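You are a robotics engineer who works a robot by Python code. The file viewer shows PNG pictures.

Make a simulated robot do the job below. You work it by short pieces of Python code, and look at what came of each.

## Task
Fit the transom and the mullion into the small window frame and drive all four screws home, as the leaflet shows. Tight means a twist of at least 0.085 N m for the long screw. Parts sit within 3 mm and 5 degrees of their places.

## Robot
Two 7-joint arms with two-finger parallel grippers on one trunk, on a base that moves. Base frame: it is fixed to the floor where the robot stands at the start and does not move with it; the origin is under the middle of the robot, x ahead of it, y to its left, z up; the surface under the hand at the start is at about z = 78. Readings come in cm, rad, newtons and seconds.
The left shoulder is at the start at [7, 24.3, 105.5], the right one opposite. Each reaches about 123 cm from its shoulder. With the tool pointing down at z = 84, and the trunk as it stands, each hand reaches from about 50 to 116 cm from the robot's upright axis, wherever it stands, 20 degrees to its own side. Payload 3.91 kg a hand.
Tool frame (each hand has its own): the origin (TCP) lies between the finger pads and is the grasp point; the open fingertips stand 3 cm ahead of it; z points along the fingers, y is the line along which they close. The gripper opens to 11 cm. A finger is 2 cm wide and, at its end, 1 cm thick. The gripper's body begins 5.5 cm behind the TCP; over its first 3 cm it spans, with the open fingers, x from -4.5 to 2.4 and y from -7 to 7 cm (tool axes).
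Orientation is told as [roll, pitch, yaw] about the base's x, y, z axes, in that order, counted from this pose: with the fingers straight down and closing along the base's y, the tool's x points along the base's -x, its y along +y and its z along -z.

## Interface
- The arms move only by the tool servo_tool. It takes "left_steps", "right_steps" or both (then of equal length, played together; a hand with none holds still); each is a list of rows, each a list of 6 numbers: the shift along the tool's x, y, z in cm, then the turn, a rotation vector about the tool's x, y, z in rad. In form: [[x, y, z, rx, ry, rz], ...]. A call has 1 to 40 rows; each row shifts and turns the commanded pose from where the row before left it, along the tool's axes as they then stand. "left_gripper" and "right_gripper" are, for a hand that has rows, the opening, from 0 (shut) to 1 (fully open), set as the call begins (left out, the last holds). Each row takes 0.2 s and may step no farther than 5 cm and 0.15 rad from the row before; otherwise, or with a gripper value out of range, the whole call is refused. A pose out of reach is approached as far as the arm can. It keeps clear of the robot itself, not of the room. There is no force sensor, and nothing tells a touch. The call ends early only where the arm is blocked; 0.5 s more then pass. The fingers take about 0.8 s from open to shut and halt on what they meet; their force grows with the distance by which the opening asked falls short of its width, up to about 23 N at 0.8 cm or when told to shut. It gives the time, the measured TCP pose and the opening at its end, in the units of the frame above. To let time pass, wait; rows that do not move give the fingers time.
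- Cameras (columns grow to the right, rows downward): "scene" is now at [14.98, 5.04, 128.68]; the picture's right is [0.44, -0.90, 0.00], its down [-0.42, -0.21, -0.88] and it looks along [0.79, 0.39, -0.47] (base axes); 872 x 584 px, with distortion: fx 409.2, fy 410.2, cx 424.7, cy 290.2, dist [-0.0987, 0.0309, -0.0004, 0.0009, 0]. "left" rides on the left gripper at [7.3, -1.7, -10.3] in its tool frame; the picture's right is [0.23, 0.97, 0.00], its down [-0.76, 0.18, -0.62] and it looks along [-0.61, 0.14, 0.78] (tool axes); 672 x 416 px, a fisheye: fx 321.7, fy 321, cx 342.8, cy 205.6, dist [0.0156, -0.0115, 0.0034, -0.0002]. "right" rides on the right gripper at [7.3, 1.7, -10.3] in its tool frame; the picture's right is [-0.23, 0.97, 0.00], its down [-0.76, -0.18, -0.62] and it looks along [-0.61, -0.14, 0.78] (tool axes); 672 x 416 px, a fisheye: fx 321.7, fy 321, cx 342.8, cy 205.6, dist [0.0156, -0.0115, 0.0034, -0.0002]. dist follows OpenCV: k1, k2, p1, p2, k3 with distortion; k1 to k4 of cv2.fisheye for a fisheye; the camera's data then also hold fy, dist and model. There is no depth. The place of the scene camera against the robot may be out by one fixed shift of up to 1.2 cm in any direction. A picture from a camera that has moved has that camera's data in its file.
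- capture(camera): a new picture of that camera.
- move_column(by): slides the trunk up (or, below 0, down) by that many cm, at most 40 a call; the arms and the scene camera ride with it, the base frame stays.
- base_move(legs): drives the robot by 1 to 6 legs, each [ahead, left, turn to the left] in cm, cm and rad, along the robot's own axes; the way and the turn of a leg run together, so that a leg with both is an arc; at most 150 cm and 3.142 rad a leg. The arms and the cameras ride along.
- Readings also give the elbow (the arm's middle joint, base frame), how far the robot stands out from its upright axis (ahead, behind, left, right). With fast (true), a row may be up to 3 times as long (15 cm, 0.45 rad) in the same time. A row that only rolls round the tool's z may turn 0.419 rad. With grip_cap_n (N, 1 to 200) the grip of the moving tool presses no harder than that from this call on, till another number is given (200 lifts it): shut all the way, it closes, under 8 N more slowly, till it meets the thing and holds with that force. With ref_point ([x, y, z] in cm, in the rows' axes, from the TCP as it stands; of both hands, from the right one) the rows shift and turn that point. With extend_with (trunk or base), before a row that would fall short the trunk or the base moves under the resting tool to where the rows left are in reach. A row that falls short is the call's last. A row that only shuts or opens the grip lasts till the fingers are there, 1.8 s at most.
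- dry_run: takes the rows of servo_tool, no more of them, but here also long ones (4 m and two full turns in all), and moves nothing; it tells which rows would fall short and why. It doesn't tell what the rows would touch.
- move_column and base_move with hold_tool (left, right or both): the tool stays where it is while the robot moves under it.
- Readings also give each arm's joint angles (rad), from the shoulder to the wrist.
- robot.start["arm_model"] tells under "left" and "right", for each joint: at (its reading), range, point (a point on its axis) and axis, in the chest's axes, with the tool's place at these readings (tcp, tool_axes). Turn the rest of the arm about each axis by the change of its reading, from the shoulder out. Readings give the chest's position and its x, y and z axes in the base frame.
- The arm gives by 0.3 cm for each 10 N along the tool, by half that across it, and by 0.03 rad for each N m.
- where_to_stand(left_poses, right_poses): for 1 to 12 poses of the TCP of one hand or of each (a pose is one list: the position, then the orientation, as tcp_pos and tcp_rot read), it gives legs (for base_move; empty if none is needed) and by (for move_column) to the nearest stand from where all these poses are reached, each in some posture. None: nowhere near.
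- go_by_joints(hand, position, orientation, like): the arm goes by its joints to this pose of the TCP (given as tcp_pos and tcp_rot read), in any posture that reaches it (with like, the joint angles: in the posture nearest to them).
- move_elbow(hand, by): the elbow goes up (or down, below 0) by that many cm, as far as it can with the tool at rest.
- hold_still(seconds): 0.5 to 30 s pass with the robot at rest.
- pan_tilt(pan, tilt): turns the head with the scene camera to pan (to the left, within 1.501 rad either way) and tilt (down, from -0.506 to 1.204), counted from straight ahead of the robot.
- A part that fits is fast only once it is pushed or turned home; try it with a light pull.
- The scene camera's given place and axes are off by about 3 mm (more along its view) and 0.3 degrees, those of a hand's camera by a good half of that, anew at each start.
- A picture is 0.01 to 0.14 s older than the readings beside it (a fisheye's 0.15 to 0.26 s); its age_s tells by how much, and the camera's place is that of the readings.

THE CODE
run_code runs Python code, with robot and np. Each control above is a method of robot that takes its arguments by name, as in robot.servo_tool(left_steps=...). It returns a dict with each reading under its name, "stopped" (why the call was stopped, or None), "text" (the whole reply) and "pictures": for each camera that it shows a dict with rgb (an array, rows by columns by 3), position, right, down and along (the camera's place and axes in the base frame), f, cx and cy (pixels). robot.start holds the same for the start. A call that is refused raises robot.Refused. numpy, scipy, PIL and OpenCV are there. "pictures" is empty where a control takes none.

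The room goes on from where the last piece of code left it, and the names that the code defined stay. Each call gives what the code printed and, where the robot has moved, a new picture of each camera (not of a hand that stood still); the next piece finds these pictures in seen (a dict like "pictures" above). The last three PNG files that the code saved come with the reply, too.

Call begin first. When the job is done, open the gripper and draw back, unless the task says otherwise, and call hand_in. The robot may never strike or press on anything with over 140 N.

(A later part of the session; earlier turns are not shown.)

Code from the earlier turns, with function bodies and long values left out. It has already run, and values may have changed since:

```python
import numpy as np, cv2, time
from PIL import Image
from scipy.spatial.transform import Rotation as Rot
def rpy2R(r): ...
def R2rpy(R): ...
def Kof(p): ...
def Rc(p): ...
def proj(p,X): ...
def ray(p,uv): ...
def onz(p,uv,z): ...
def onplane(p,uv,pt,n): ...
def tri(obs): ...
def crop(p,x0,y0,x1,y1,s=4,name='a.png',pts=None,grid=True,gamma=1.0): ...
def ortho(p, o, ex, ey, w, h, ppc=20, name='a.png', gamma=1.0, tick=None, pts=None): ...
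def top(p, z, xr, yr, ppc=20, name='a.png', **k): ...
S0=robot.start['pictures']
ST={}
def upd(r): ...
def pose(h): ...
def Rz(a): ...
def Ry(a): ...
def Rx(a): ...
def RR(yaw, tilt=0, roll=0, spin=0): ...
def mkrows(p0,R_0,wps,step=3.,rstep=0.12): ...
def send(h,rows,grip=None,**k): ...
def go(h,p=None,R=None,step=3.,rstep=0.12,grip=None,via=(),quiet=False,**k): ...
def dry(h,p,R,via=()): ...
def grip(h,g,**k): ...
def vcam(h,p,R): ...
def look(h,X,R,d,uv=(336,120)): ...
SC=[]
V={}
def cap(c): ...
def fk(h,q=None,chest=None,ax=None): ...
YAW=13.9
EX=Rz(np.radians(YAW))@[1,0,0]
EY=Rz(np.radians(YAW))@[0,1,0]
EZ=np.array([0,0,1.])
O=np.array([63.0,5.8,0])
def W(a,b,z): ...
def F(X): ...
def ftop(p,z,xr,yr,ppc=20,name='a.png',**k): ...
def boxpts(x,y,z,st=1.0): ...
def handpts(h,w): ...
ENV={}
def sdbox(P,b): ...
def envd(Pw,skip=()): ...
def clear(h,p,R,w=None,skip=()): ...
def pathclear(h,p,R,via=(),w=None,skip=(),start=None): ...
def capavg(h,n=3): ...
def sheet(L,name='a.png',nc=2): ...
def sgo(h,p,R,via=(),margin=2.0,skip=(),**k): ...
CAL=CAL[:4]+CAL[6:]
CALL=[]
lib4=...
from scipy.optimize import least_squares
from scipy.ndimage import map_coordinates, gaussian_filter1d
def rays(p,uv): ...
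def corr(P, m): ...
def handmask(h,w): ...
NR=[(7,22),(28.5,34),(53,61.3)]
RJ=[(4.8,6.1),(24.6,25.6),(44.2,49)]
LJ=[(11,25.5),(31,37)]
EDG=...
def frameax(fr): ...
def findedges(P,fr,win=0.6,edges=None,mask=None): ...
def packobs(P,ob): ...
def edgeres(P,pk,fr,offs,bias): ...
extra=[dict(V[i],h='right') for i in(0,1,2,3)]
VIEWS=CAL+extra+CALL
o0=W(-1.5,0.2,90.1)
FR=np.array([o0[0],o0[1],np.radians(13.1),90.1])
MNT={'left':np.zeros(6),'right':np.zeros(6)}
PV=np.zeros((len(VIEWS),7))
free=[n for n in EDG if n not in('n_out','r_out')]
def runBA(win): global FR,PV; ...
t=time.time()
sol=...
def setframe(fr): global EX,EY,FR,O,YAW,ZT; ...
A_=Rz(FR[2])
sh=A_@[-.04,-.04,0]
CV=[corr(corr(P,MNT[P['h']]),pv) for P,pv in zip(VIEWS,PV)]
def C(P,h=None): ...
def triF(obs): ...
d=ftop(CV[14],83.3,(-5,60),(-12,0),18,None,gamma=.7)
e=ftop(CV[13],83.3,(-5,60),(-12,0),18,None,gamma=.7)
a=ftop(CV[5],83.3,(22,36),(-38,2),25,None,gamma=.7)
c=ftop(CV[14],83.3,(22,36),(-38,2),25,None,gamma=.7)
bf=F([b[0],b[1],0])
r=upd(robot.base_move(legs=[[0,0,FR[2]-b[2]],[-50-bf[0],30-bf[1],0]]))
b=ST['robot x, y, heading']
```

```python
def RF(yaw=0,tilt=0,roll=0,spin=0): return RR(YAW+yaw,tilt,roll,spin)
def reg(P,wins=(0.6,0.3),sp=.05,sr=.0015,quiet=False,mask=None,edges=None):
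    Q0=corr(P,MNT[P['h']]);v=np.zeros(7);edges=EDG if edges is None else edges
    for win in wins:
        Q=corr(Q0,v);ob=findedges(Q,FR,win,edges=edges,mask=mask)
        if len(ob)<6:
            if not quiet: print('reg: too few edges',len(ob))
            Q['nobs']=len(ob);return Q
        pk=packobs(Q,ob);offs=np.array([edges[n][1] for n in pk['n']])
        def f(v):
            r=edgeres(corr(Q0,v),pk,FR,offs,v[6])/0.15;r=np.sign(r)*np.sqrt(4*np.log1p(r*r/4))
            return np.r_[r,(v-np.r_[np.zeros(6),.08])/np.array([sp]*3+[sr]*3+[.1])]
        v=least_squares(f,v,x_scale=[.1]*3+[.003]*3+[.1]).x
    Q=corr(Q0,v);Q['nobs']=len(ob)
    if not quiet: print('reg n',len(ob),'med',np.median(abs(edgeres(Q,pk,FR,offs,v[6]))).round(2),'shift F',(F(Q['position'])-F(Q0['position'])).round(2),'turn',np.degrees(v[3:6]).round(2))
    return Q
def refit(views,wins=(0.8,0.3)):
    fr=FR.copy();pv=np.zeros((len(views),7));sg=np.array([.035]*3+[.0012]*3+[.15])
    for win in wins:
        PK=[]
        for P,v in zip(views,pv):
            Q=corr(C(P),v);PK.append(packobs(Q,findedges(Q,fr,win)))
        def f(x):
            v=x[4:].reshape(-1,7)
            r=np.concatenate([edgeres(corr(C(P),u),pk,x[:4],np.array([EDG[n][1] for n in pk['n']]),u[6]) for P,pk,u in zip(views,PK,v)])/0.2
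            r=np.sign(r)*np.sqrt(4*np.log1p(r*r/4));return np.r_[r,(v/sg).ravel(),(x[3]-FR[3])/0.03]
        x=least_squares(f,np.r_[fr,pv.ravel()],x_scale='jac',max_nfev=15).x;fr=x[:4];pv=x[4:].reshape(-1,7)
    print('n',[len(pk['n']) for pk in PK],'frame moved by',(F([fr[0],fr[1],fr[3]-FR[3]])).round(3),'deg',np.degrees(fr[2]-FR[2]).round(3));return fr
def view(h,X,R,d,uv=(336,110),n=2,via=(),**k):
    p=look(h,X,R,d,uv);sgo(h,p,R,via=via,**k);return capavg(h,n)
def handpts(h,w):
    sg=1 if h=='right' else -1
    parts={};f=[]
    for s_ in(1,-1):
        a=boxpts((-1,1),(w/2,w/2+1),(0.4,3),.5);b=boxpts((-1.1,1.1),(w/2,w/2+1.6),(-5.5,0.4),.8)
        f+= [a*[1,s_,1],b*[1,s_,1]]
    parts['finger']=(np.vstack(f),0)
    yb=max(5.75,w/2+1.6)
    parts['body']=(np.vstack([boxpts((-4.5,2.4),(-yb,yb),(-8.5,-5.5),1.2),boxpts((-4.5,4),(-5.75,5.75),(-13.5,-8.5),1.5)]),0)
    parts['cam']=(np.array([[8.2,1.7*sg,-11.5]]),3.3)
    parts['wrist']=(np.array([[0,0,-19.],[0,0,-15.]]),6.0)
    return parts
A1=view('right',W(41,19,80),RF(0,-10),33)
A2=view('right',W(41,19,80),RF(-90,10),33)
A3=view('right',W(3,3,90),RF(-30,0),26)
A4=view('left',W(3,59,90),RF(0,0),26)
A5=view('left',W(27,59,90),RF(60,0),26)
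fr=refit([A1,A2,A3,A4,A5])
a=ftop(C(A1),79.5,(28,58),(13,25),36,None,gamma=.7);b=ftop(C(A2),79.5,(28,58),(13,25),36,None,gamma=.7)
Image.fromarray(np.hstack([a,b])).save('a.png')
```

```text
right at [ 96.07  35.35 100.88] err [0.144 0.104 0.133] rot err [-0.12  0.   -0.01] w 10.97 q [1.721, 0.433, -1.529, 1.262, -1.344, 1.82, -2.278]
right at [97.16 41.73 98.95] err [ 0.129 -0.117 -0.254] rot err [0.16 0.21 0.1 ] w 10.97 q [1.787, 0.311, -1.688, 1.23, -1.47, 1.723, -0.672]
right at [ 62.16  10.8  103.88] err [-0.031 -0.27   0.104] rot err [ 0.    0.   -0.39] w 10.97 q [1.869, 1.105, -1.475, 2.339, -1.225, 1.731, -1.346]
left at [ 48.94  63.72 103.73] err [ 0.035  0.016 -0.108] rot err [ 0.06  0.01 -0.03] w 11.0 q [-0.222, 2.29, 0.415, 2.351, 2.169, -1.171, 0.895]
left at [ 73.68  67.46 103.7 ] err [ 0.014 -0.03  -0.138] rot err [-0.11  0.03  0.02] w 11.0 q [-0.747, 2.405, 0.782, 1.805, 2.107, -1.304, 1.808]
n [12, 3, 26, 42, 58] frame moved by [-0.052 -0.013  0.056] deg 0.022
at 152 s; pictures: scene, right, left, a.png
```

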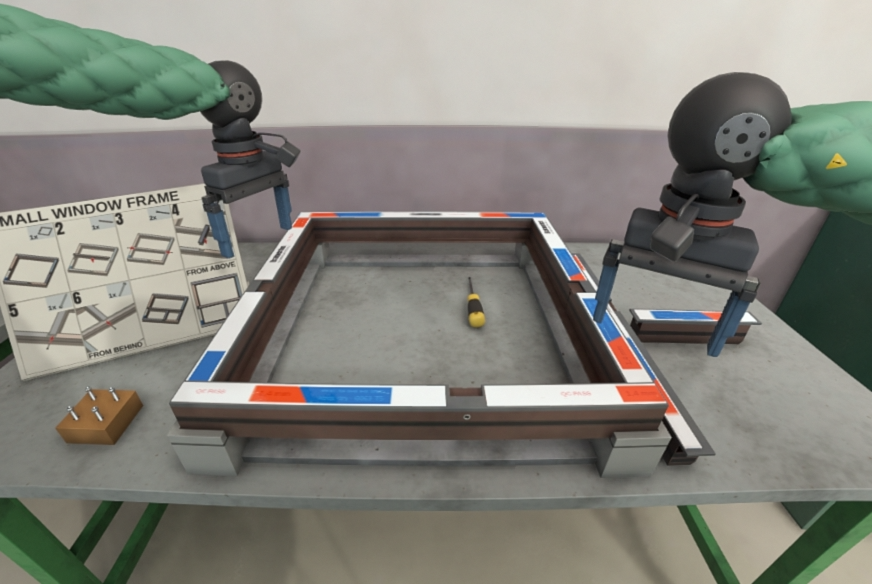

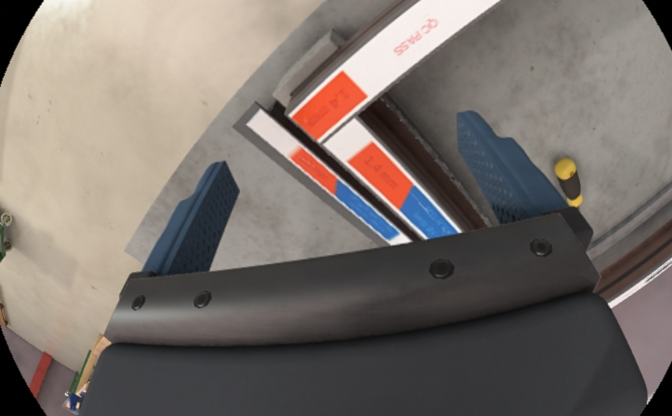

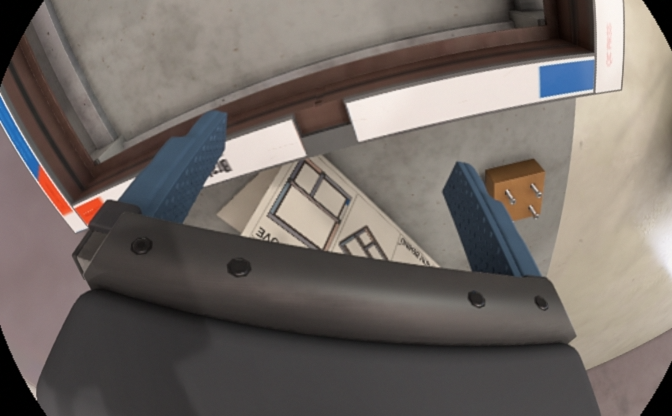

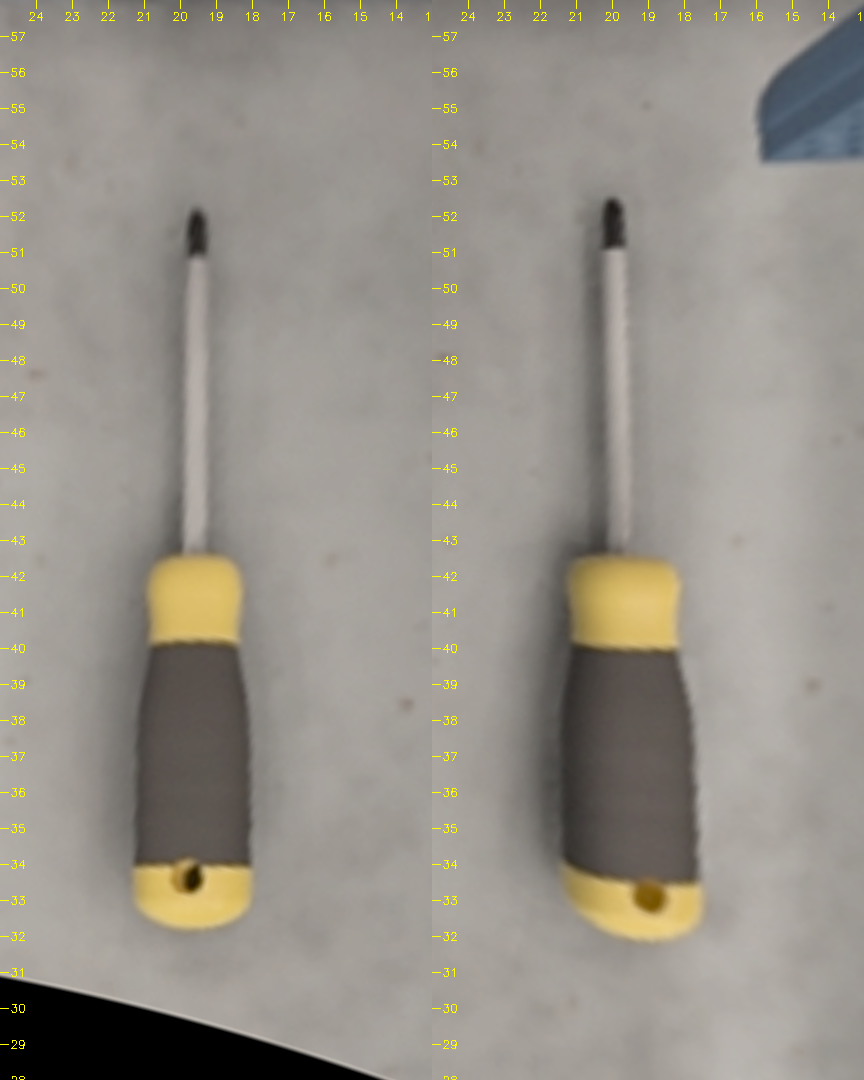

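```python
sgo('left',W(5,68,106),RF(20,0))
E1=C(view('right',W(0,-7,81),RF(40,35),24,via=[(W(-5,-10,104),RF(0,10))]))
crop(E1,240,30,440,200,5,'a.png',gamma=.55)
E2=C(view('right',W(28,-23,81),RF(0,35),27,via=[(W(-3,-20,96),RF(10,30))]))
ortho(E2,W(27.4,0,0),EY,EZ,(-7,-39),(87,76),38,'b.png',gamma=.55)
ortho(CV[7],W(0,4,0),EX,EZ,(38,18),(93,83),50,'c.png',gamma=.45)
```

```text
left at [ 50.81  73.34 106.28] err [-0.138  0.05   0.28 ] rot err [-0.13 -0.01  0.08] w 11.0 q [-0.457, 1.939, 0.752, 2.213, 1.988, -1.573, 1.208]
right at [ 58.71  -5.33 100.77] err [ 0.929  1.37  10.733] rot err [-10.81  16.4  -30.24] w 10.97 q [1.808, 1.613, -1.405, 2.519, -1.421, 1.593, -2.379]
clock: 157.7
left_tcp_pos: [50.73, 73.26, 106.31]
left_tcp_rot: [0.0, 0.001, 0.58]
left_grip_width: 11.0
left_joint angles: [-0.461, 1.943, 0.752, 2.21, 1.988, -1.571, 1.206]
left_elbow: [7.56, 99.64, 124.02]
right_tcp_pos: [58.71, -5.33, 100.77]
right_tcp_rot: [0.027, -0.273, 0.383]
right_grip_width: 10.97
right_joint angles: [1.808, 1.613, -1.405, 2.519, -1.421, 1.593, -2.379]
right_elbow: [31.47, -51.01, 105.97]
right hand out of reach, approached as far as the arm can: row 8 (row 8: joint 4 at its end (1 is at the shoulder); short by 0.8 cm and 0.052 rad)
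right joints allow a turn about the tool's z of: [5.236, -0.524]
trunk travel left (down, up): [-50.0, 44.0]
robot x, y, heading: [6.23, 23.42, 0.228]
stands out: [60.7, 27.0, 83.2, 86.8]
chest position: [6.44, 23.71, 105.32]
chest axes: [[0.9739, 0.2268, -0.0049], [-0.2268, 0.9739, 0.0003], [0.0048, 0.0008, 1.0]]
head pan, tilt: [0.002, 0.55]
Traceback (most recent call last):
  File "code20", line 3, in <module>
    E1=C(view('right',W(0,-7,81),RF(40,35),24,via=[(W(-5,-10,104),RF(0,10))]))
         ~~~~^^^^^^^^^^^^^^^^^^^^^^^^^^^^^^^^^^^^^^^^^^^^^^^^^^^^^^^^^^^^^^^^
  File "code19", line 31, in view
    p=look(h,X,R,d,uv);sgo(h,p,R,via=via,**k);return capavg(h,n)
                       ~~~^^^^^^^^^^^^^^^^^^^
  File "code13", line 7, in sgo
    if np.linalg.norm(p1-p)>1.0 or Rot.from_matrix(R1@R.T).magnitude()>0.05: print(r['text']);raise RuntimeError('fell short')
                                                                                              ^^^^^^^^^^^^^^^^^^^^^^^^^^^^^^^^
RuntimeError: fell short
at 158 s; pictures: scene, right, left
```

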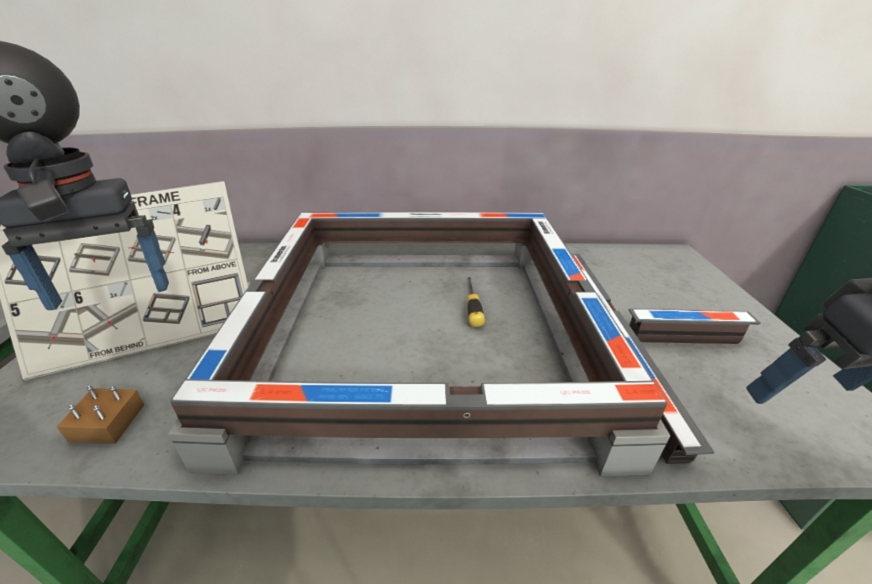

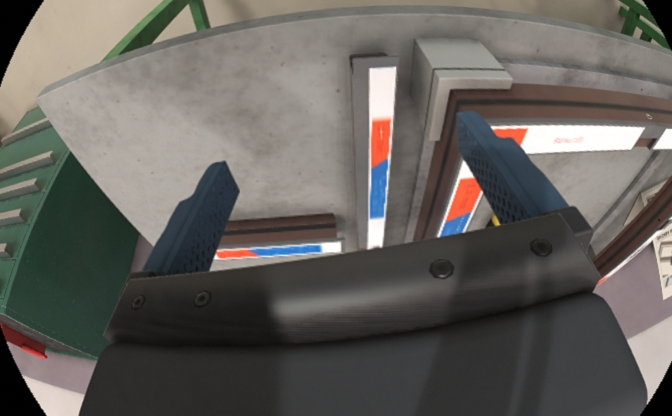

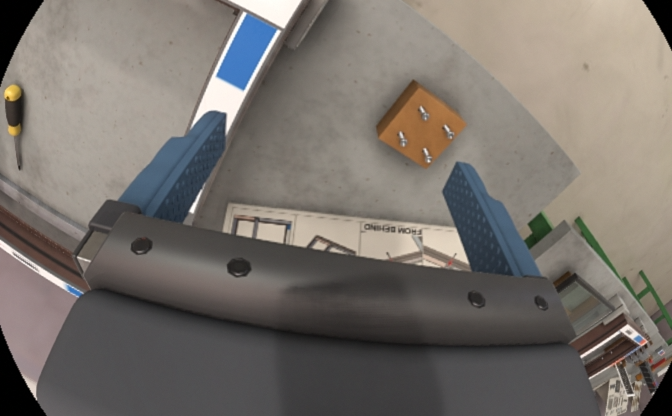

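```python
S=cap('scene');S['h']='scene';MNT['scene']=np.zeros(6)
print('bin corner on floor',F(onz(S,(793,527),0)), 'top',F(tri([(S,(845,187)),(S0['scene'],(868,300))])[0]))
E2=C(view('right',W(28,-23,81),RF(0,35),24,via=[(W(10,-15,100),RF(0,20))]))
ortho(E2,W(27.4,0,0),EY,EZ,(-7,-39),(87,76),38,'b.png',gamma=.55)
ortho(CV[7],W(0,4,0),EX,EZ,(38,18),(93,83),50,'c.png',gamma=.45)
print(F(ST['right_elbow']))
```

```text
bin corner on floor [ 28.579 -87.693  -0.   ] top [ 24.74  -43.665 104.229]
right at [ 86.29 -10.93  89.83] err [ 0.091  0.177 -0.207] rot err [0.22 0.28 0.23] w 10.97 q [1.571, 1.47, -1.562, 2.086, -1.944, 1.087, -2.436]
[-33.635 -47.911 105.58 ]
at 162 s; pictures: scene, right, b.png, c.png
```

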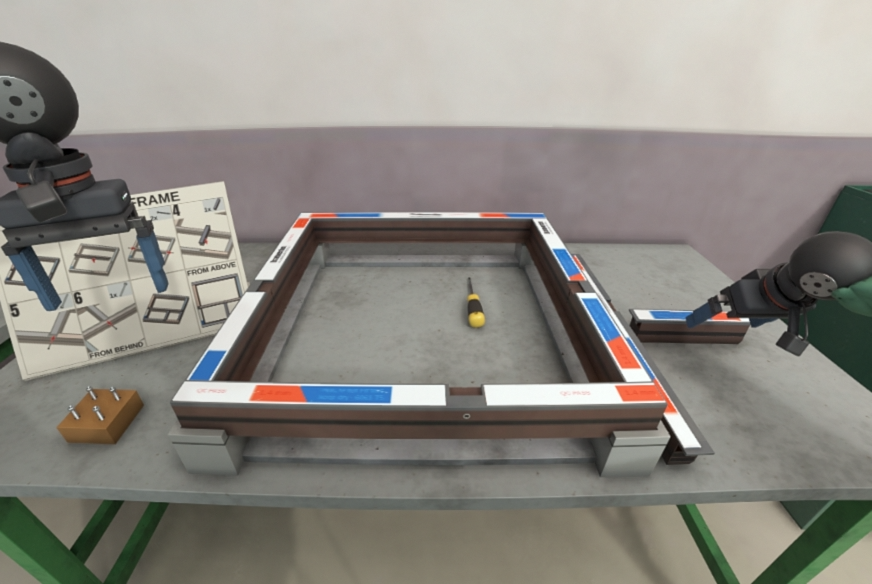

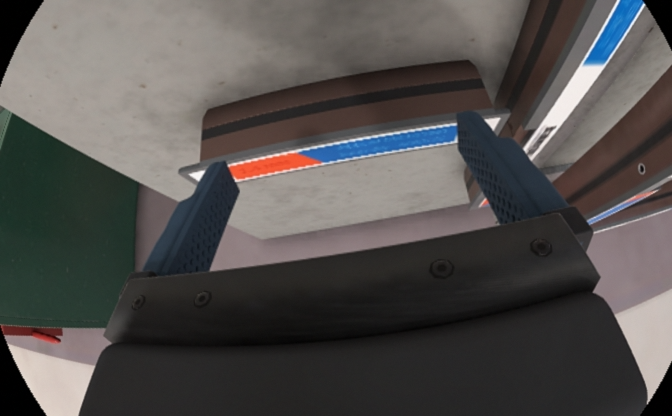

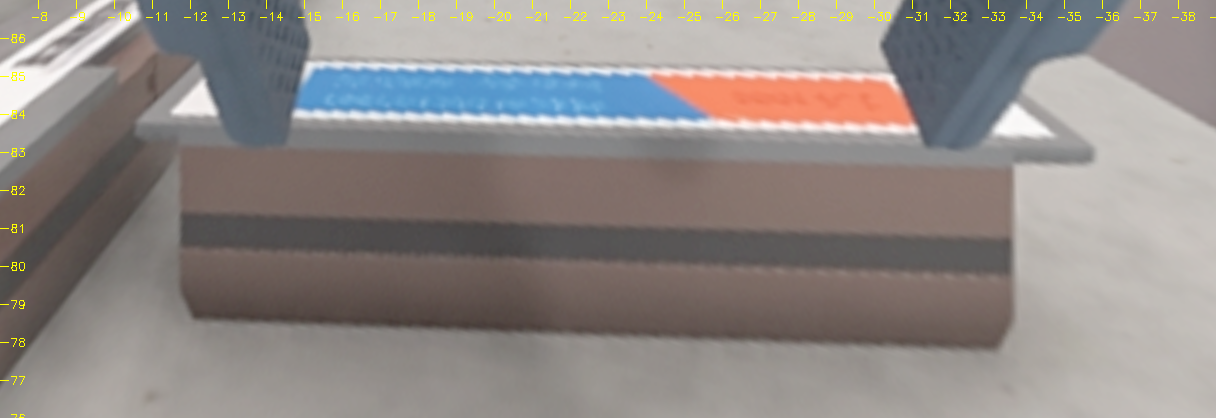

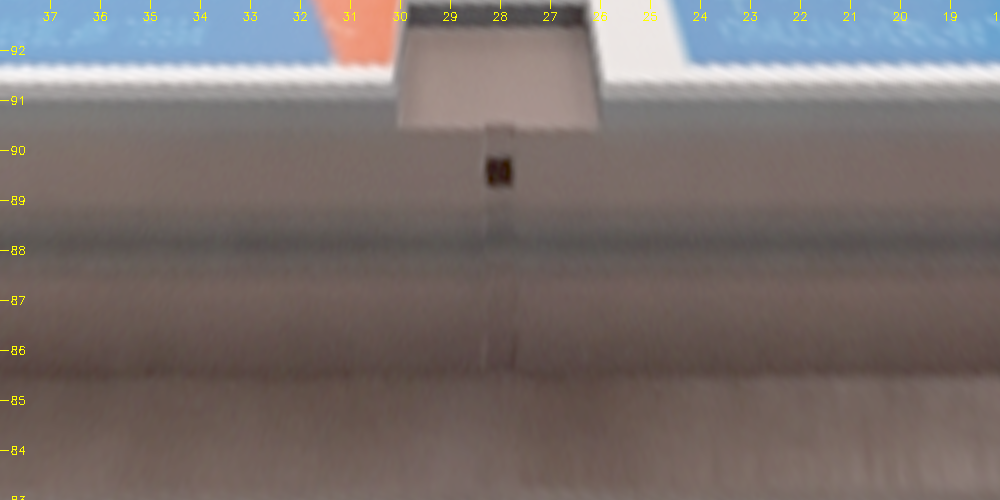

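```python
ENV['bin']=(15,150,-200,-75,0,125)
sgo('right',W(22,-8,100),RF(0,0),via=[(W(20,-20,96),RF(0,20))],grip=0.56)
T1=reg(capavg('right',3))
sgo('right',W(25.6,-6.5,90),RF(0,0),margin=0.5)
T2=reg(capavg('right',3))
a=ftop(T1,83.35,(14,38),(-12,1),45,None,gamma=.8);b=ftop(T2,83.35,(14,38),(-12,1),45,None,gamma=.8)
Image.fromarray(np.hstack([a,b])).save('a.png')
print(F(pose('right')[0]))
```

```text
right at [ 84.71   3.1  100.01] err [-0.079 -0.049  0.01 ] rot err [-0.14 -0.15  0.09] w 6.14 q [1.784, 1.094, -1.562, 1.887, -1.426, 1.723, -2.34]
reg n 12 med 0.02 shift F [ 0.   -0.03 -0.  ] turn [-0.01 -0.03 -0.01]
right at [87.99  5.49 89.87] err [ 0.036  0.061 -0.13 ] rot err [0.21 0.11 0.03] w 6.14 q [1.641, 1.045, -1.592, 1.838, -1.529, 1.593, -2.351]
reg n 12 med 0.02 shift F [-0.05 -0.05  0.03] turn [ 0.01  0.01 -0.01]
[25.56  -6.438 89.92 ]
at 169 s; pictures: scene, right, a.png
```

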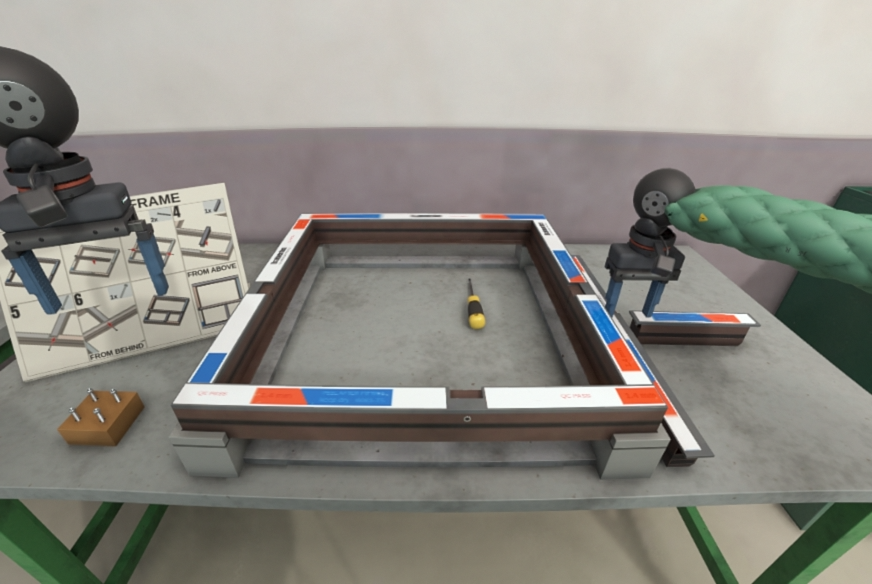

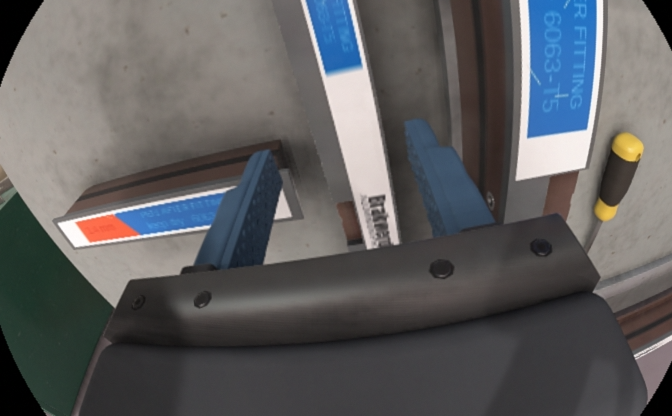

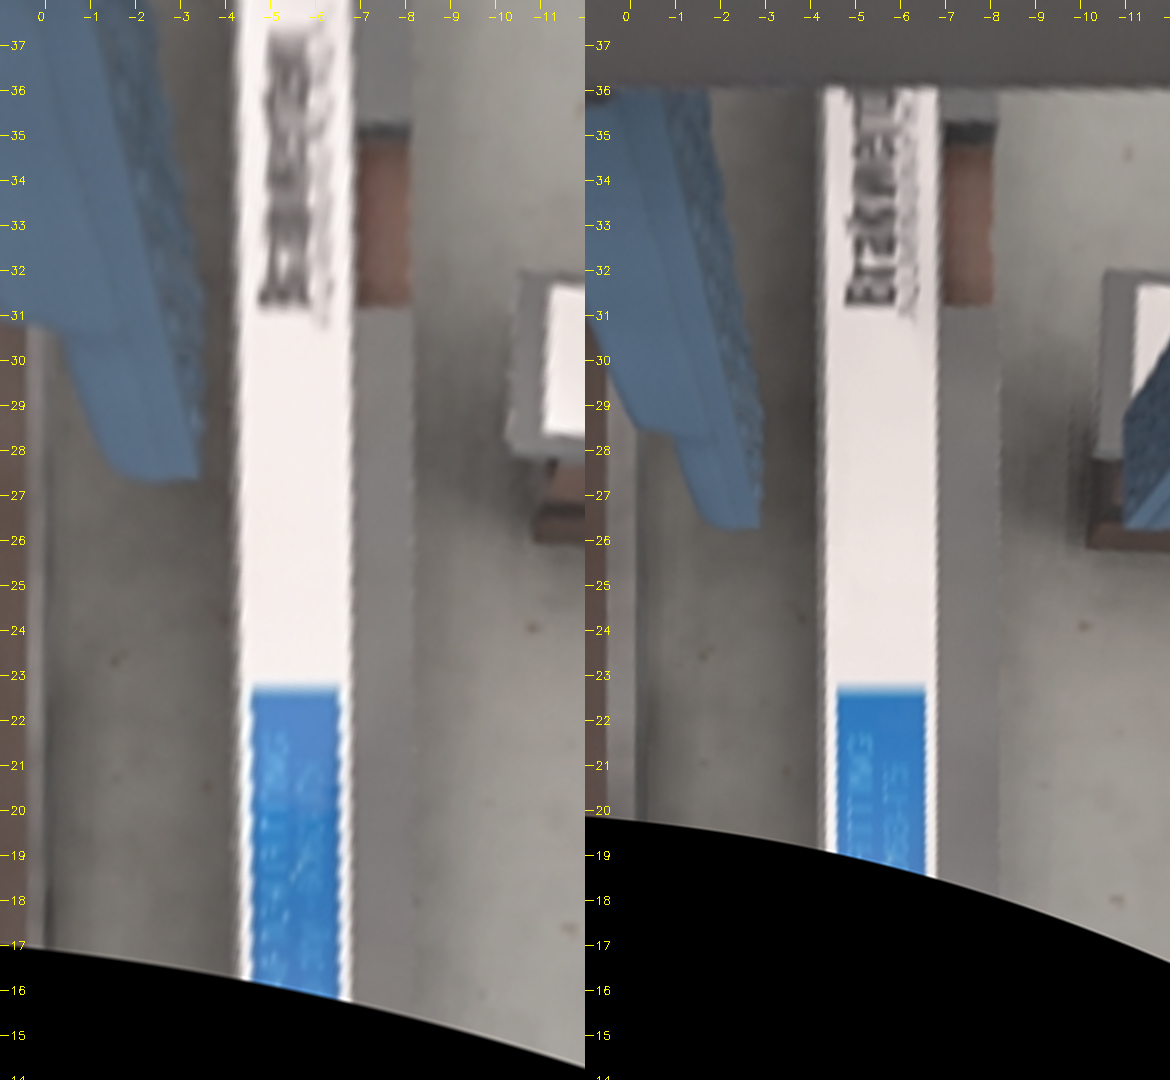

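```python
TRR=[(-0.5,4.5),(23.3,30),(38.5,39.7),(45,47.2)]
TEDG=dict(t_l=[1,-4.33,TRR,-1],t_r=[1,-6.83,TRR,1],t0=[0,-1.05,[(-6.3,-4.9)],1],t1=[0,5.1,[(-6.2,-5.0)],-1],t2=[0,22.72,[(-6.2,-5.0)],1],t3=[0,47.8,[(-6.2,-5.0)],-1])
def fitedges(views,E,z0,win=0.4):
    fr=FR.copy();fr[3]=z0;names=list(E)
    PK=[(P,packobs(P,ob)) for P in views for ob in [findedges(P,fr,win,edges=E)] if len(ob)>3]
    def f(x):
        fr=FR.copy();fr[3]=x[0];fr[2]+=x[1];e=dict(zip(names,x[2:]))
        r=np.concatenate([edgeres(P,pk,fr,np.array([e[n] for n in pk['n']]),.08) for P,pk in PK])/.3
        return np.sign(r)*np.sqrt(4*np.log1p(r*r/4))
    s=least_squares(f,np.r_[z0,0,[E[n][1] for n in names]],x_scale='jac')
    from collections import Counter
    print('z',s.x[0],'yaw',np.degrees(s.x[1]),dict(zip(names,s.x[2:].round(2))),'med',np.median(abs(s.fun))*.3,Counter(sum([pk['n'] for P,pk in PK],[])))
    return s.x
x=fitedges([CV[i] for i in(1,2,3,4,5,6,13,14,15)]+[T1,T2],TEDG,83.35)
for n,v in zip(TEDG,x[2:]):TEDG[n][1]=v
TFR=FR.copy();TFR[3]=x[0];TFR[2]+=x[1]
sgo('right',W(25.6,-6.3,85.5),RF(0,0),margin=0.2,step=1.5)
print(F(pose('right')[0]))
sgo('right',W(25.6,-6.25,82.9),RF(0,0),margin=0.1,step=1.0)
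print(F(pose('right')[0]))
```

```text
z 83.55998958639448 yaw 0.02164869688547801 {'t_l': np.float64(-4.36), 't_r': np.float64(-6.8), 't0': np.float64(-0.95), 't1': np.float64(5.17), 't2': np.float64(22.65), 't3': np.float64(47.63)} med 0.15163176020837202 Counter({'t_l': 102, 't_r': 99, 't2': 25, 't0': 9, 't1': 6, 't3': 6})
right at [87.94  5.47 85.52] err [ 0.032 -0.153  0.02 ] rot err [-0.43  0.08  0.03] w 6.14 q [1.588, 1.04, -1.607, 1.836, -1.576, 1.55, -2.346]
[25.596 -6.457 85.52 ]
right at [87.97  5.84 82.93] err [0.073 0.168 0.03 ] rot err [0.06 0.25 0.03] w 6.14 q [1.553, 1.038, -1.613, 1.834, -1.595, 1.513, -2.346]
[25.71  -6.103 82.93 ]
at 171 s; pictures: scene, right
```

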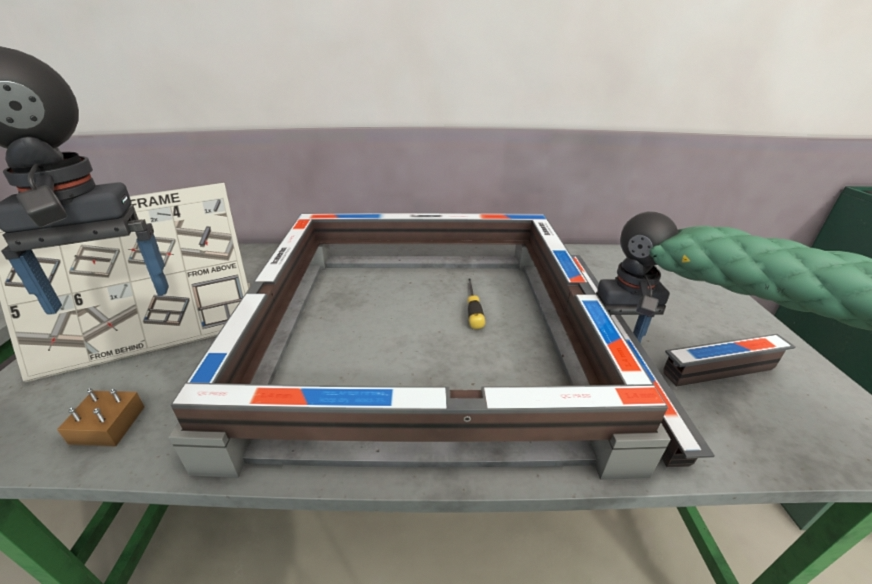

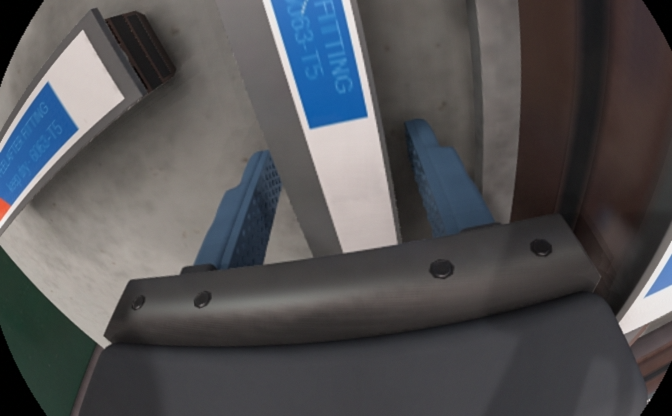

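```python
T3=C(capavg('right',3));S=cap('scene');S['h']='scene'
a=ftop(T3,83.5,(12,34),(-30,2),30,'a.png',gamma=.8)
ftop(S,83.5,(0,45),(-45,5),18,'b.png')
crop(S,560,190,830,480,4,'c.png')
print(F(pose('right')[0]),ST['right_grip_width'])
```

```text
[25.702 -6.091 82.96 ] 6.14
at 173 s; pictures: scene, a.png, b.png, c.png
```

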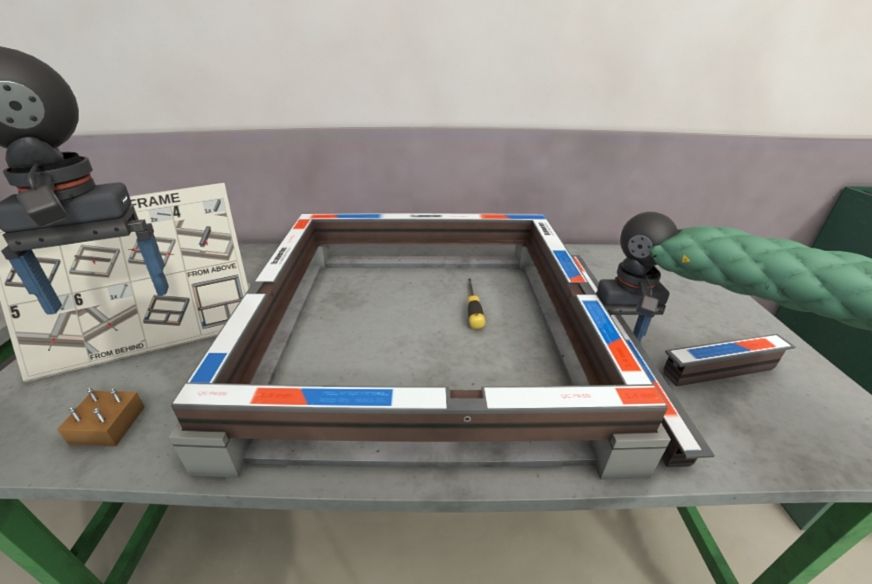

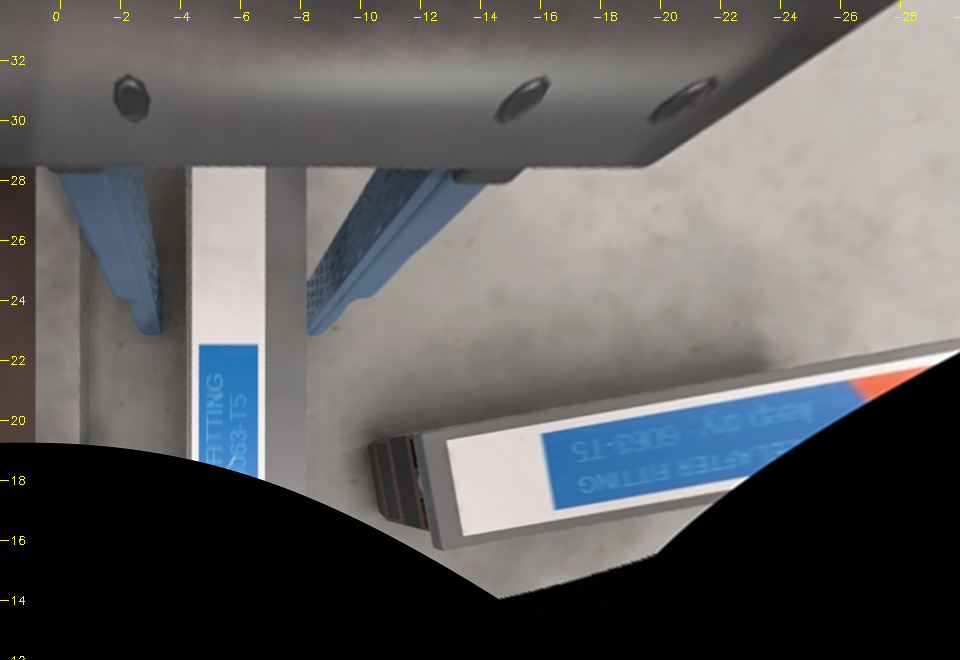

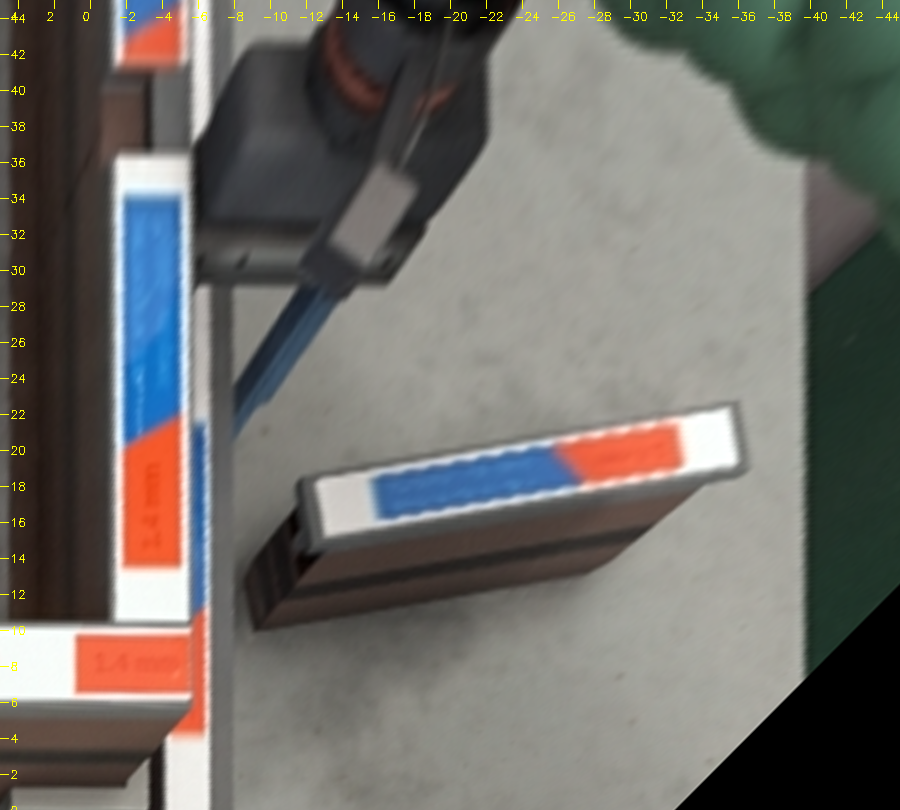

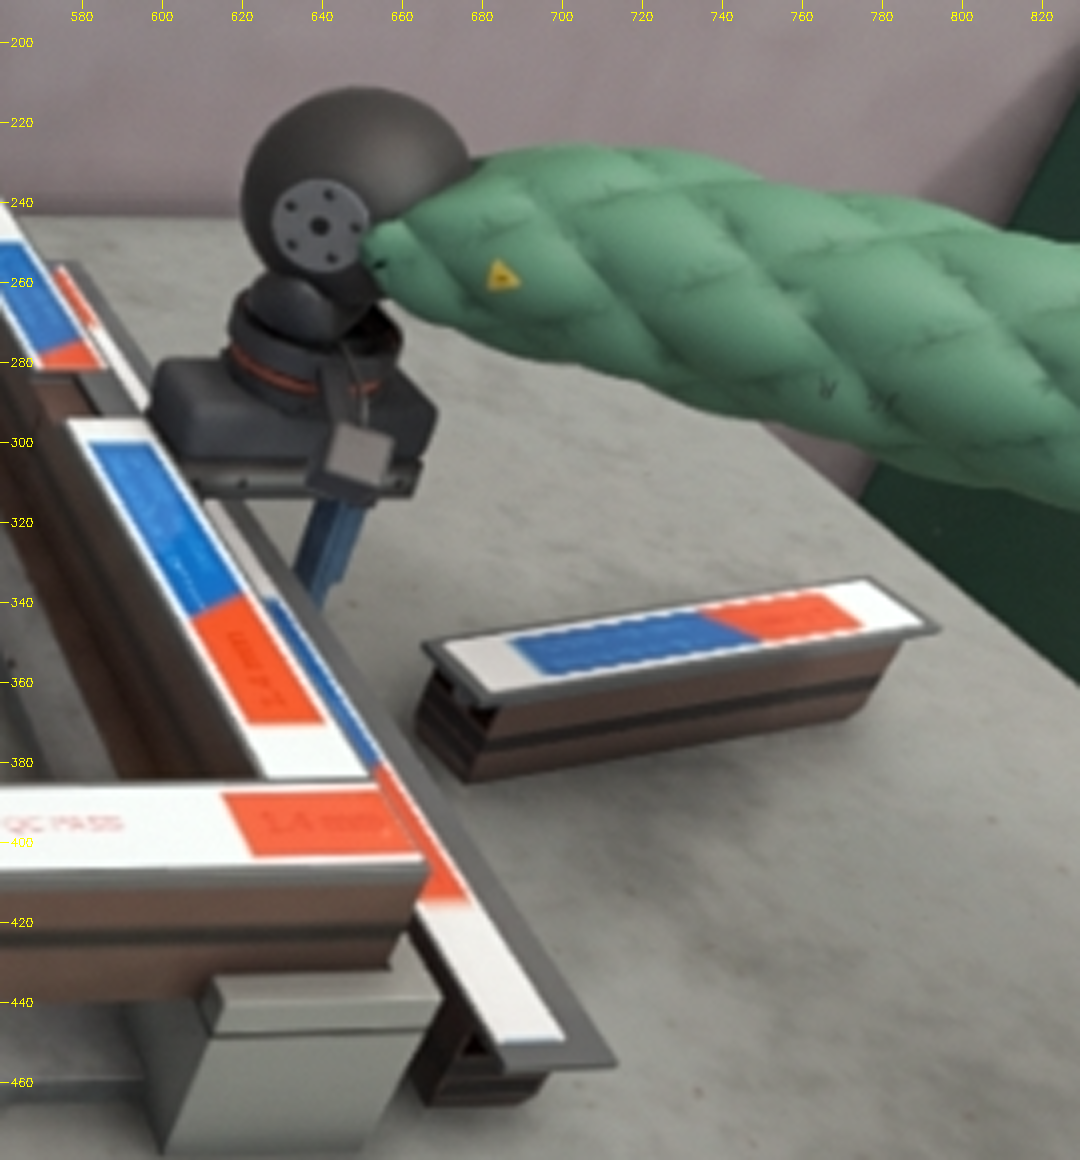

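```python
ENV['mu']=(15.5,24.5,-37,-11.5,78,83.6)
go('right',W(27.05,-6.2,82.9),RF(0,0),step=1.0)
G0=C(capavg('right',2))
grip('right',0.0)
G1=C(capavg('right',2));print(F(G1['tcp']))
go('right',W(27.05,-6.25,84.5),RF(0,0),step=0.5)
G2=C(capavg('right',2));print(F(G2['tcp']),ST['right_grip_width'])
S=cap('scene');crop(S,560,230,760,480,4,'a.png')
```

```text
right at [89.1   5.84 82.91] err [-0.197 -0.21   0.01 ] rot err [ 0.22 -0.18 -0.43] w 6.14 q [1.552, 1.025, -1.609, 1.806, -1.6, 1.51, -2.351]
right width 4.0
[26.936 -6.215 82.96 ]
right at [89.51  5.94 84.44] err [ 0.201 -0.062 -0.06 ] rot err [ 0.03 -0.11 -0.31] w 4.0 q [1.566, 1.025, -1.606, 1.805, -1.59, 1.525, -2.356]
[27.239 -6.368 84.4  ] 4.0
at 179 s; pictures: scene, right, a.png
```

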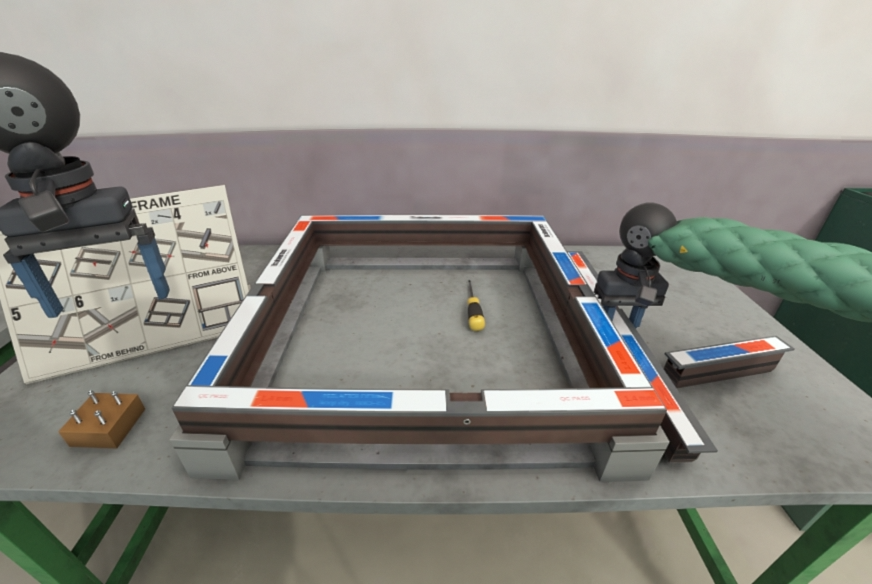

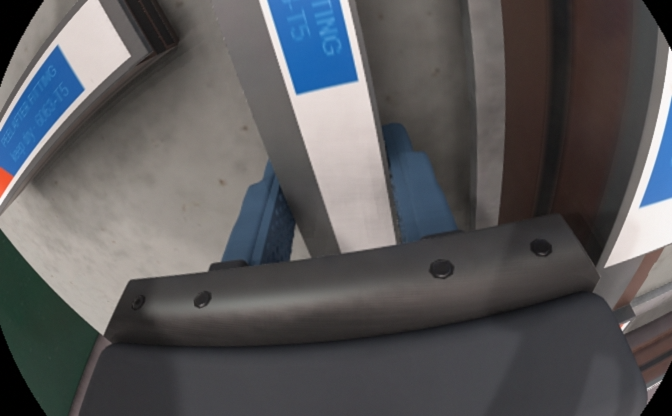

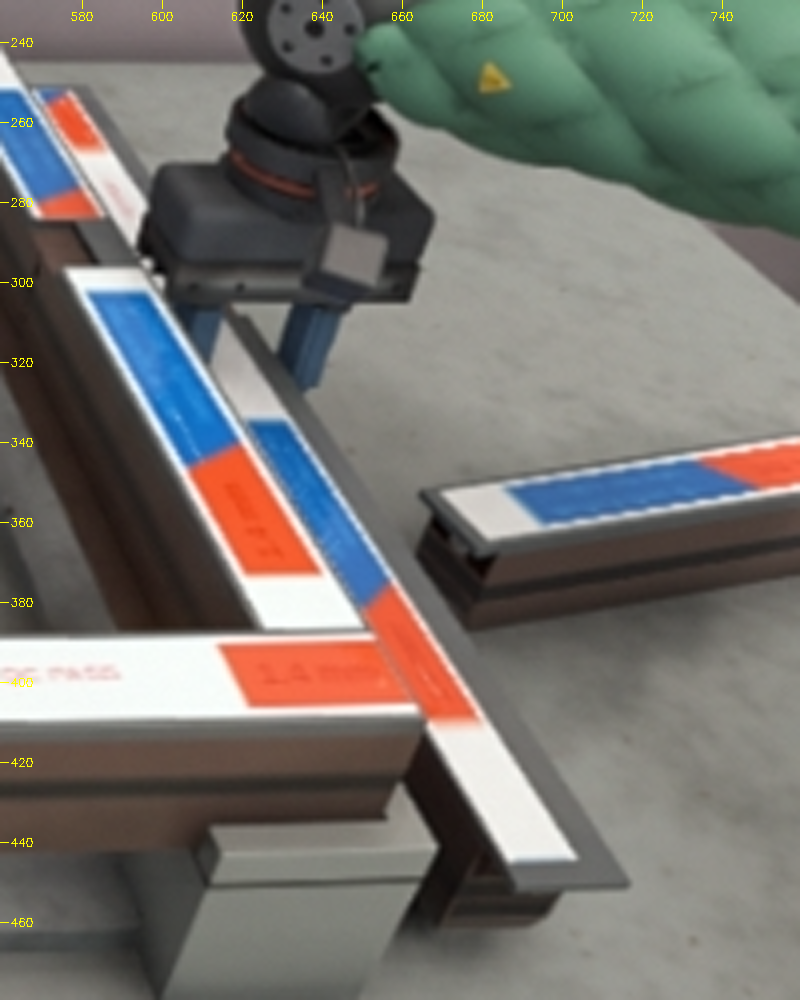

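```python
del ENV['tr']
go('right',W(27.05,-6.3,100),RF(0,0),step=1.5)
R=RF(-90,0)
sgo('right',W(28,31,100),R,via=[(W(28,20,100),RF(0,0))],step=2,rstep=0.06)
G3=C(capavg('right',2));print(F(G3['tcp']),ST['right_grip_width'])
```

```text
right at [ 89.12   6.03 100.1 ] err [-0.2    0.077  0.1  ] rot err [-0.1  -0.08  0.2 ] w 4.0 q [1.721, 1.005, -1.503, 1.773, -1.457, 1.74, -2.363]
right at [ 81.86  42.64 100.03] err [0.099 0.148 0.03 ] rot err [0.1  0.32 0.42] w 4.0 q [1.791, 0.449, -1.593, 1.653, -1.37, 1.618, -0.37]
[27.929 31.01  99.93 ] 4.0
at 193 s; pictures: scene, right
```

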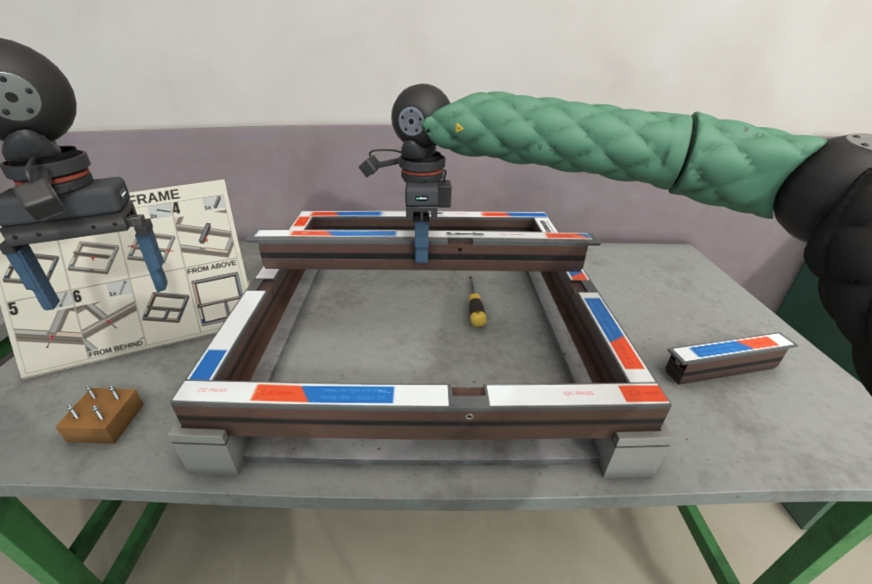

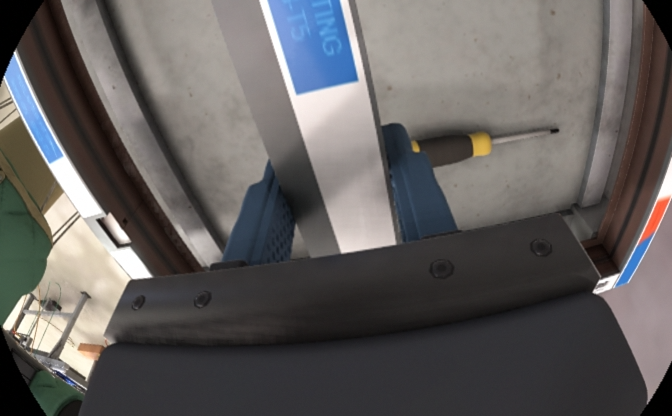

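```python
def meas(h,n=4):
    ps=[];Rs=[]
    for i in range(n):
        upd(robot.hold_still(seconds=0.5));p,R=pose(h);ps.append(p);Rs.append(R)
    return np.mean(ps,0),Rot.from_matrix(Rs).mean().as_matrix(),np.std(ps,0)
AF=np.array([EX,EY,EZ])
def rerr(R1,R): return AF@np.degrees(Rot.from_matrix(R1@R.T).as_rotvec())
def nudge(h,d=(0,0,0),rv=(0,0,0),n=1,about=None,**k):
    # d, rv in the frame's axes (cm, degrees), relative to the commanded pose
    p,R=pose(h);d=AF.T@np.array(d,float);Q=Rot.from_rotvec(AF.T@np.radians(rv)).as_matrix()
    p1=p+d if about is None else np.array(about)+Q@(p-np.array(about))+d
    rows=mkrows(p,R,[(p1,Q@R)],max(np.linalg.norm(p1-p),1e-6)/n*1.0001,max(np.linalg.norm(np.radians(rv)),1e-6)/n*1.0001)
    return send(h,rows,**k)
R=RF(-90,0)
def show(h,R,n=4):
    p,R1,sd=meas(h,n);print(F(p).round(2),rerr(R1,R).round(2),sd.round(2));return p,R1
show('right',R);show('right',R)
for d in [(0,0,0),(0,0,0),(.1,0,0),(.1,0,0),(.1,0,0),(-.1,0,0),(-.1,0,0),(-.1,0,0),(0,.2,0),(0,-.2,0),(0,0,-1),(0,0,1)]:
    nudge('right',d);print(d,end=' ');show('right',R)
```

```text
[27.93 31.01 99.9 ] [0.23 0.06 0.08] [0. 0. 0.]
[27.93 31.01 99.9 ] [0.23 0.06 0.08] [0. 0. 0.]
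(0, 0, 0) [27.93 31.01 99.9 ] [0.23 0.06 0.08] [0. 0. 0.]
(0, 0, 0) [27.93 31.01 99.9 ] [0.23 0.06 0.08] [0. 0. 0.]
(0.1, 0, 0) [28.17 31.12 99.93] [0.23 0.06 0.08] [0. 0. 0.]
(0.1, 0, 0) [ 28.31  30.95 100.07] [0.23 0.06 0.08] [0. 0. 0.]
(0.1, 0, 0) [28.3  31.08 99.84] [0.23 0.06 0.08] [0. 0. 0.]
(-0.1, 0, 0) [ 28.23  30.99 100.06] [0.23 0.06 0.08] [0. 0. 0.]
(-0.1, 0, 0) [28.18 31.02 99.97] [0.23 0.06 0.08] [0. 0. 0.]
(-0.1, 0, 0) [ 28.02  31.01 100.  ] [0.23 0.06 0.08] [0.   0.   0.01]
(0, 0.2, 0) [28.   31.21 99.84] [0.23 0.06 0.08] [0. 0. 0.]
(0, -0.2, 0) [ 28.15  31.02 100.05] [0.23 0.06 0.08] [0. 0. 0.]
(0, 0, -1) [27.92 31.04 98.96] [0.23 0.06 0.08] [0. 0. 0.]
(0, 0, 1) [28.   31.05 99.94] [0.23 0.06 0.08] [0. 0. 0.]
at 227 s; pictures: scene
```

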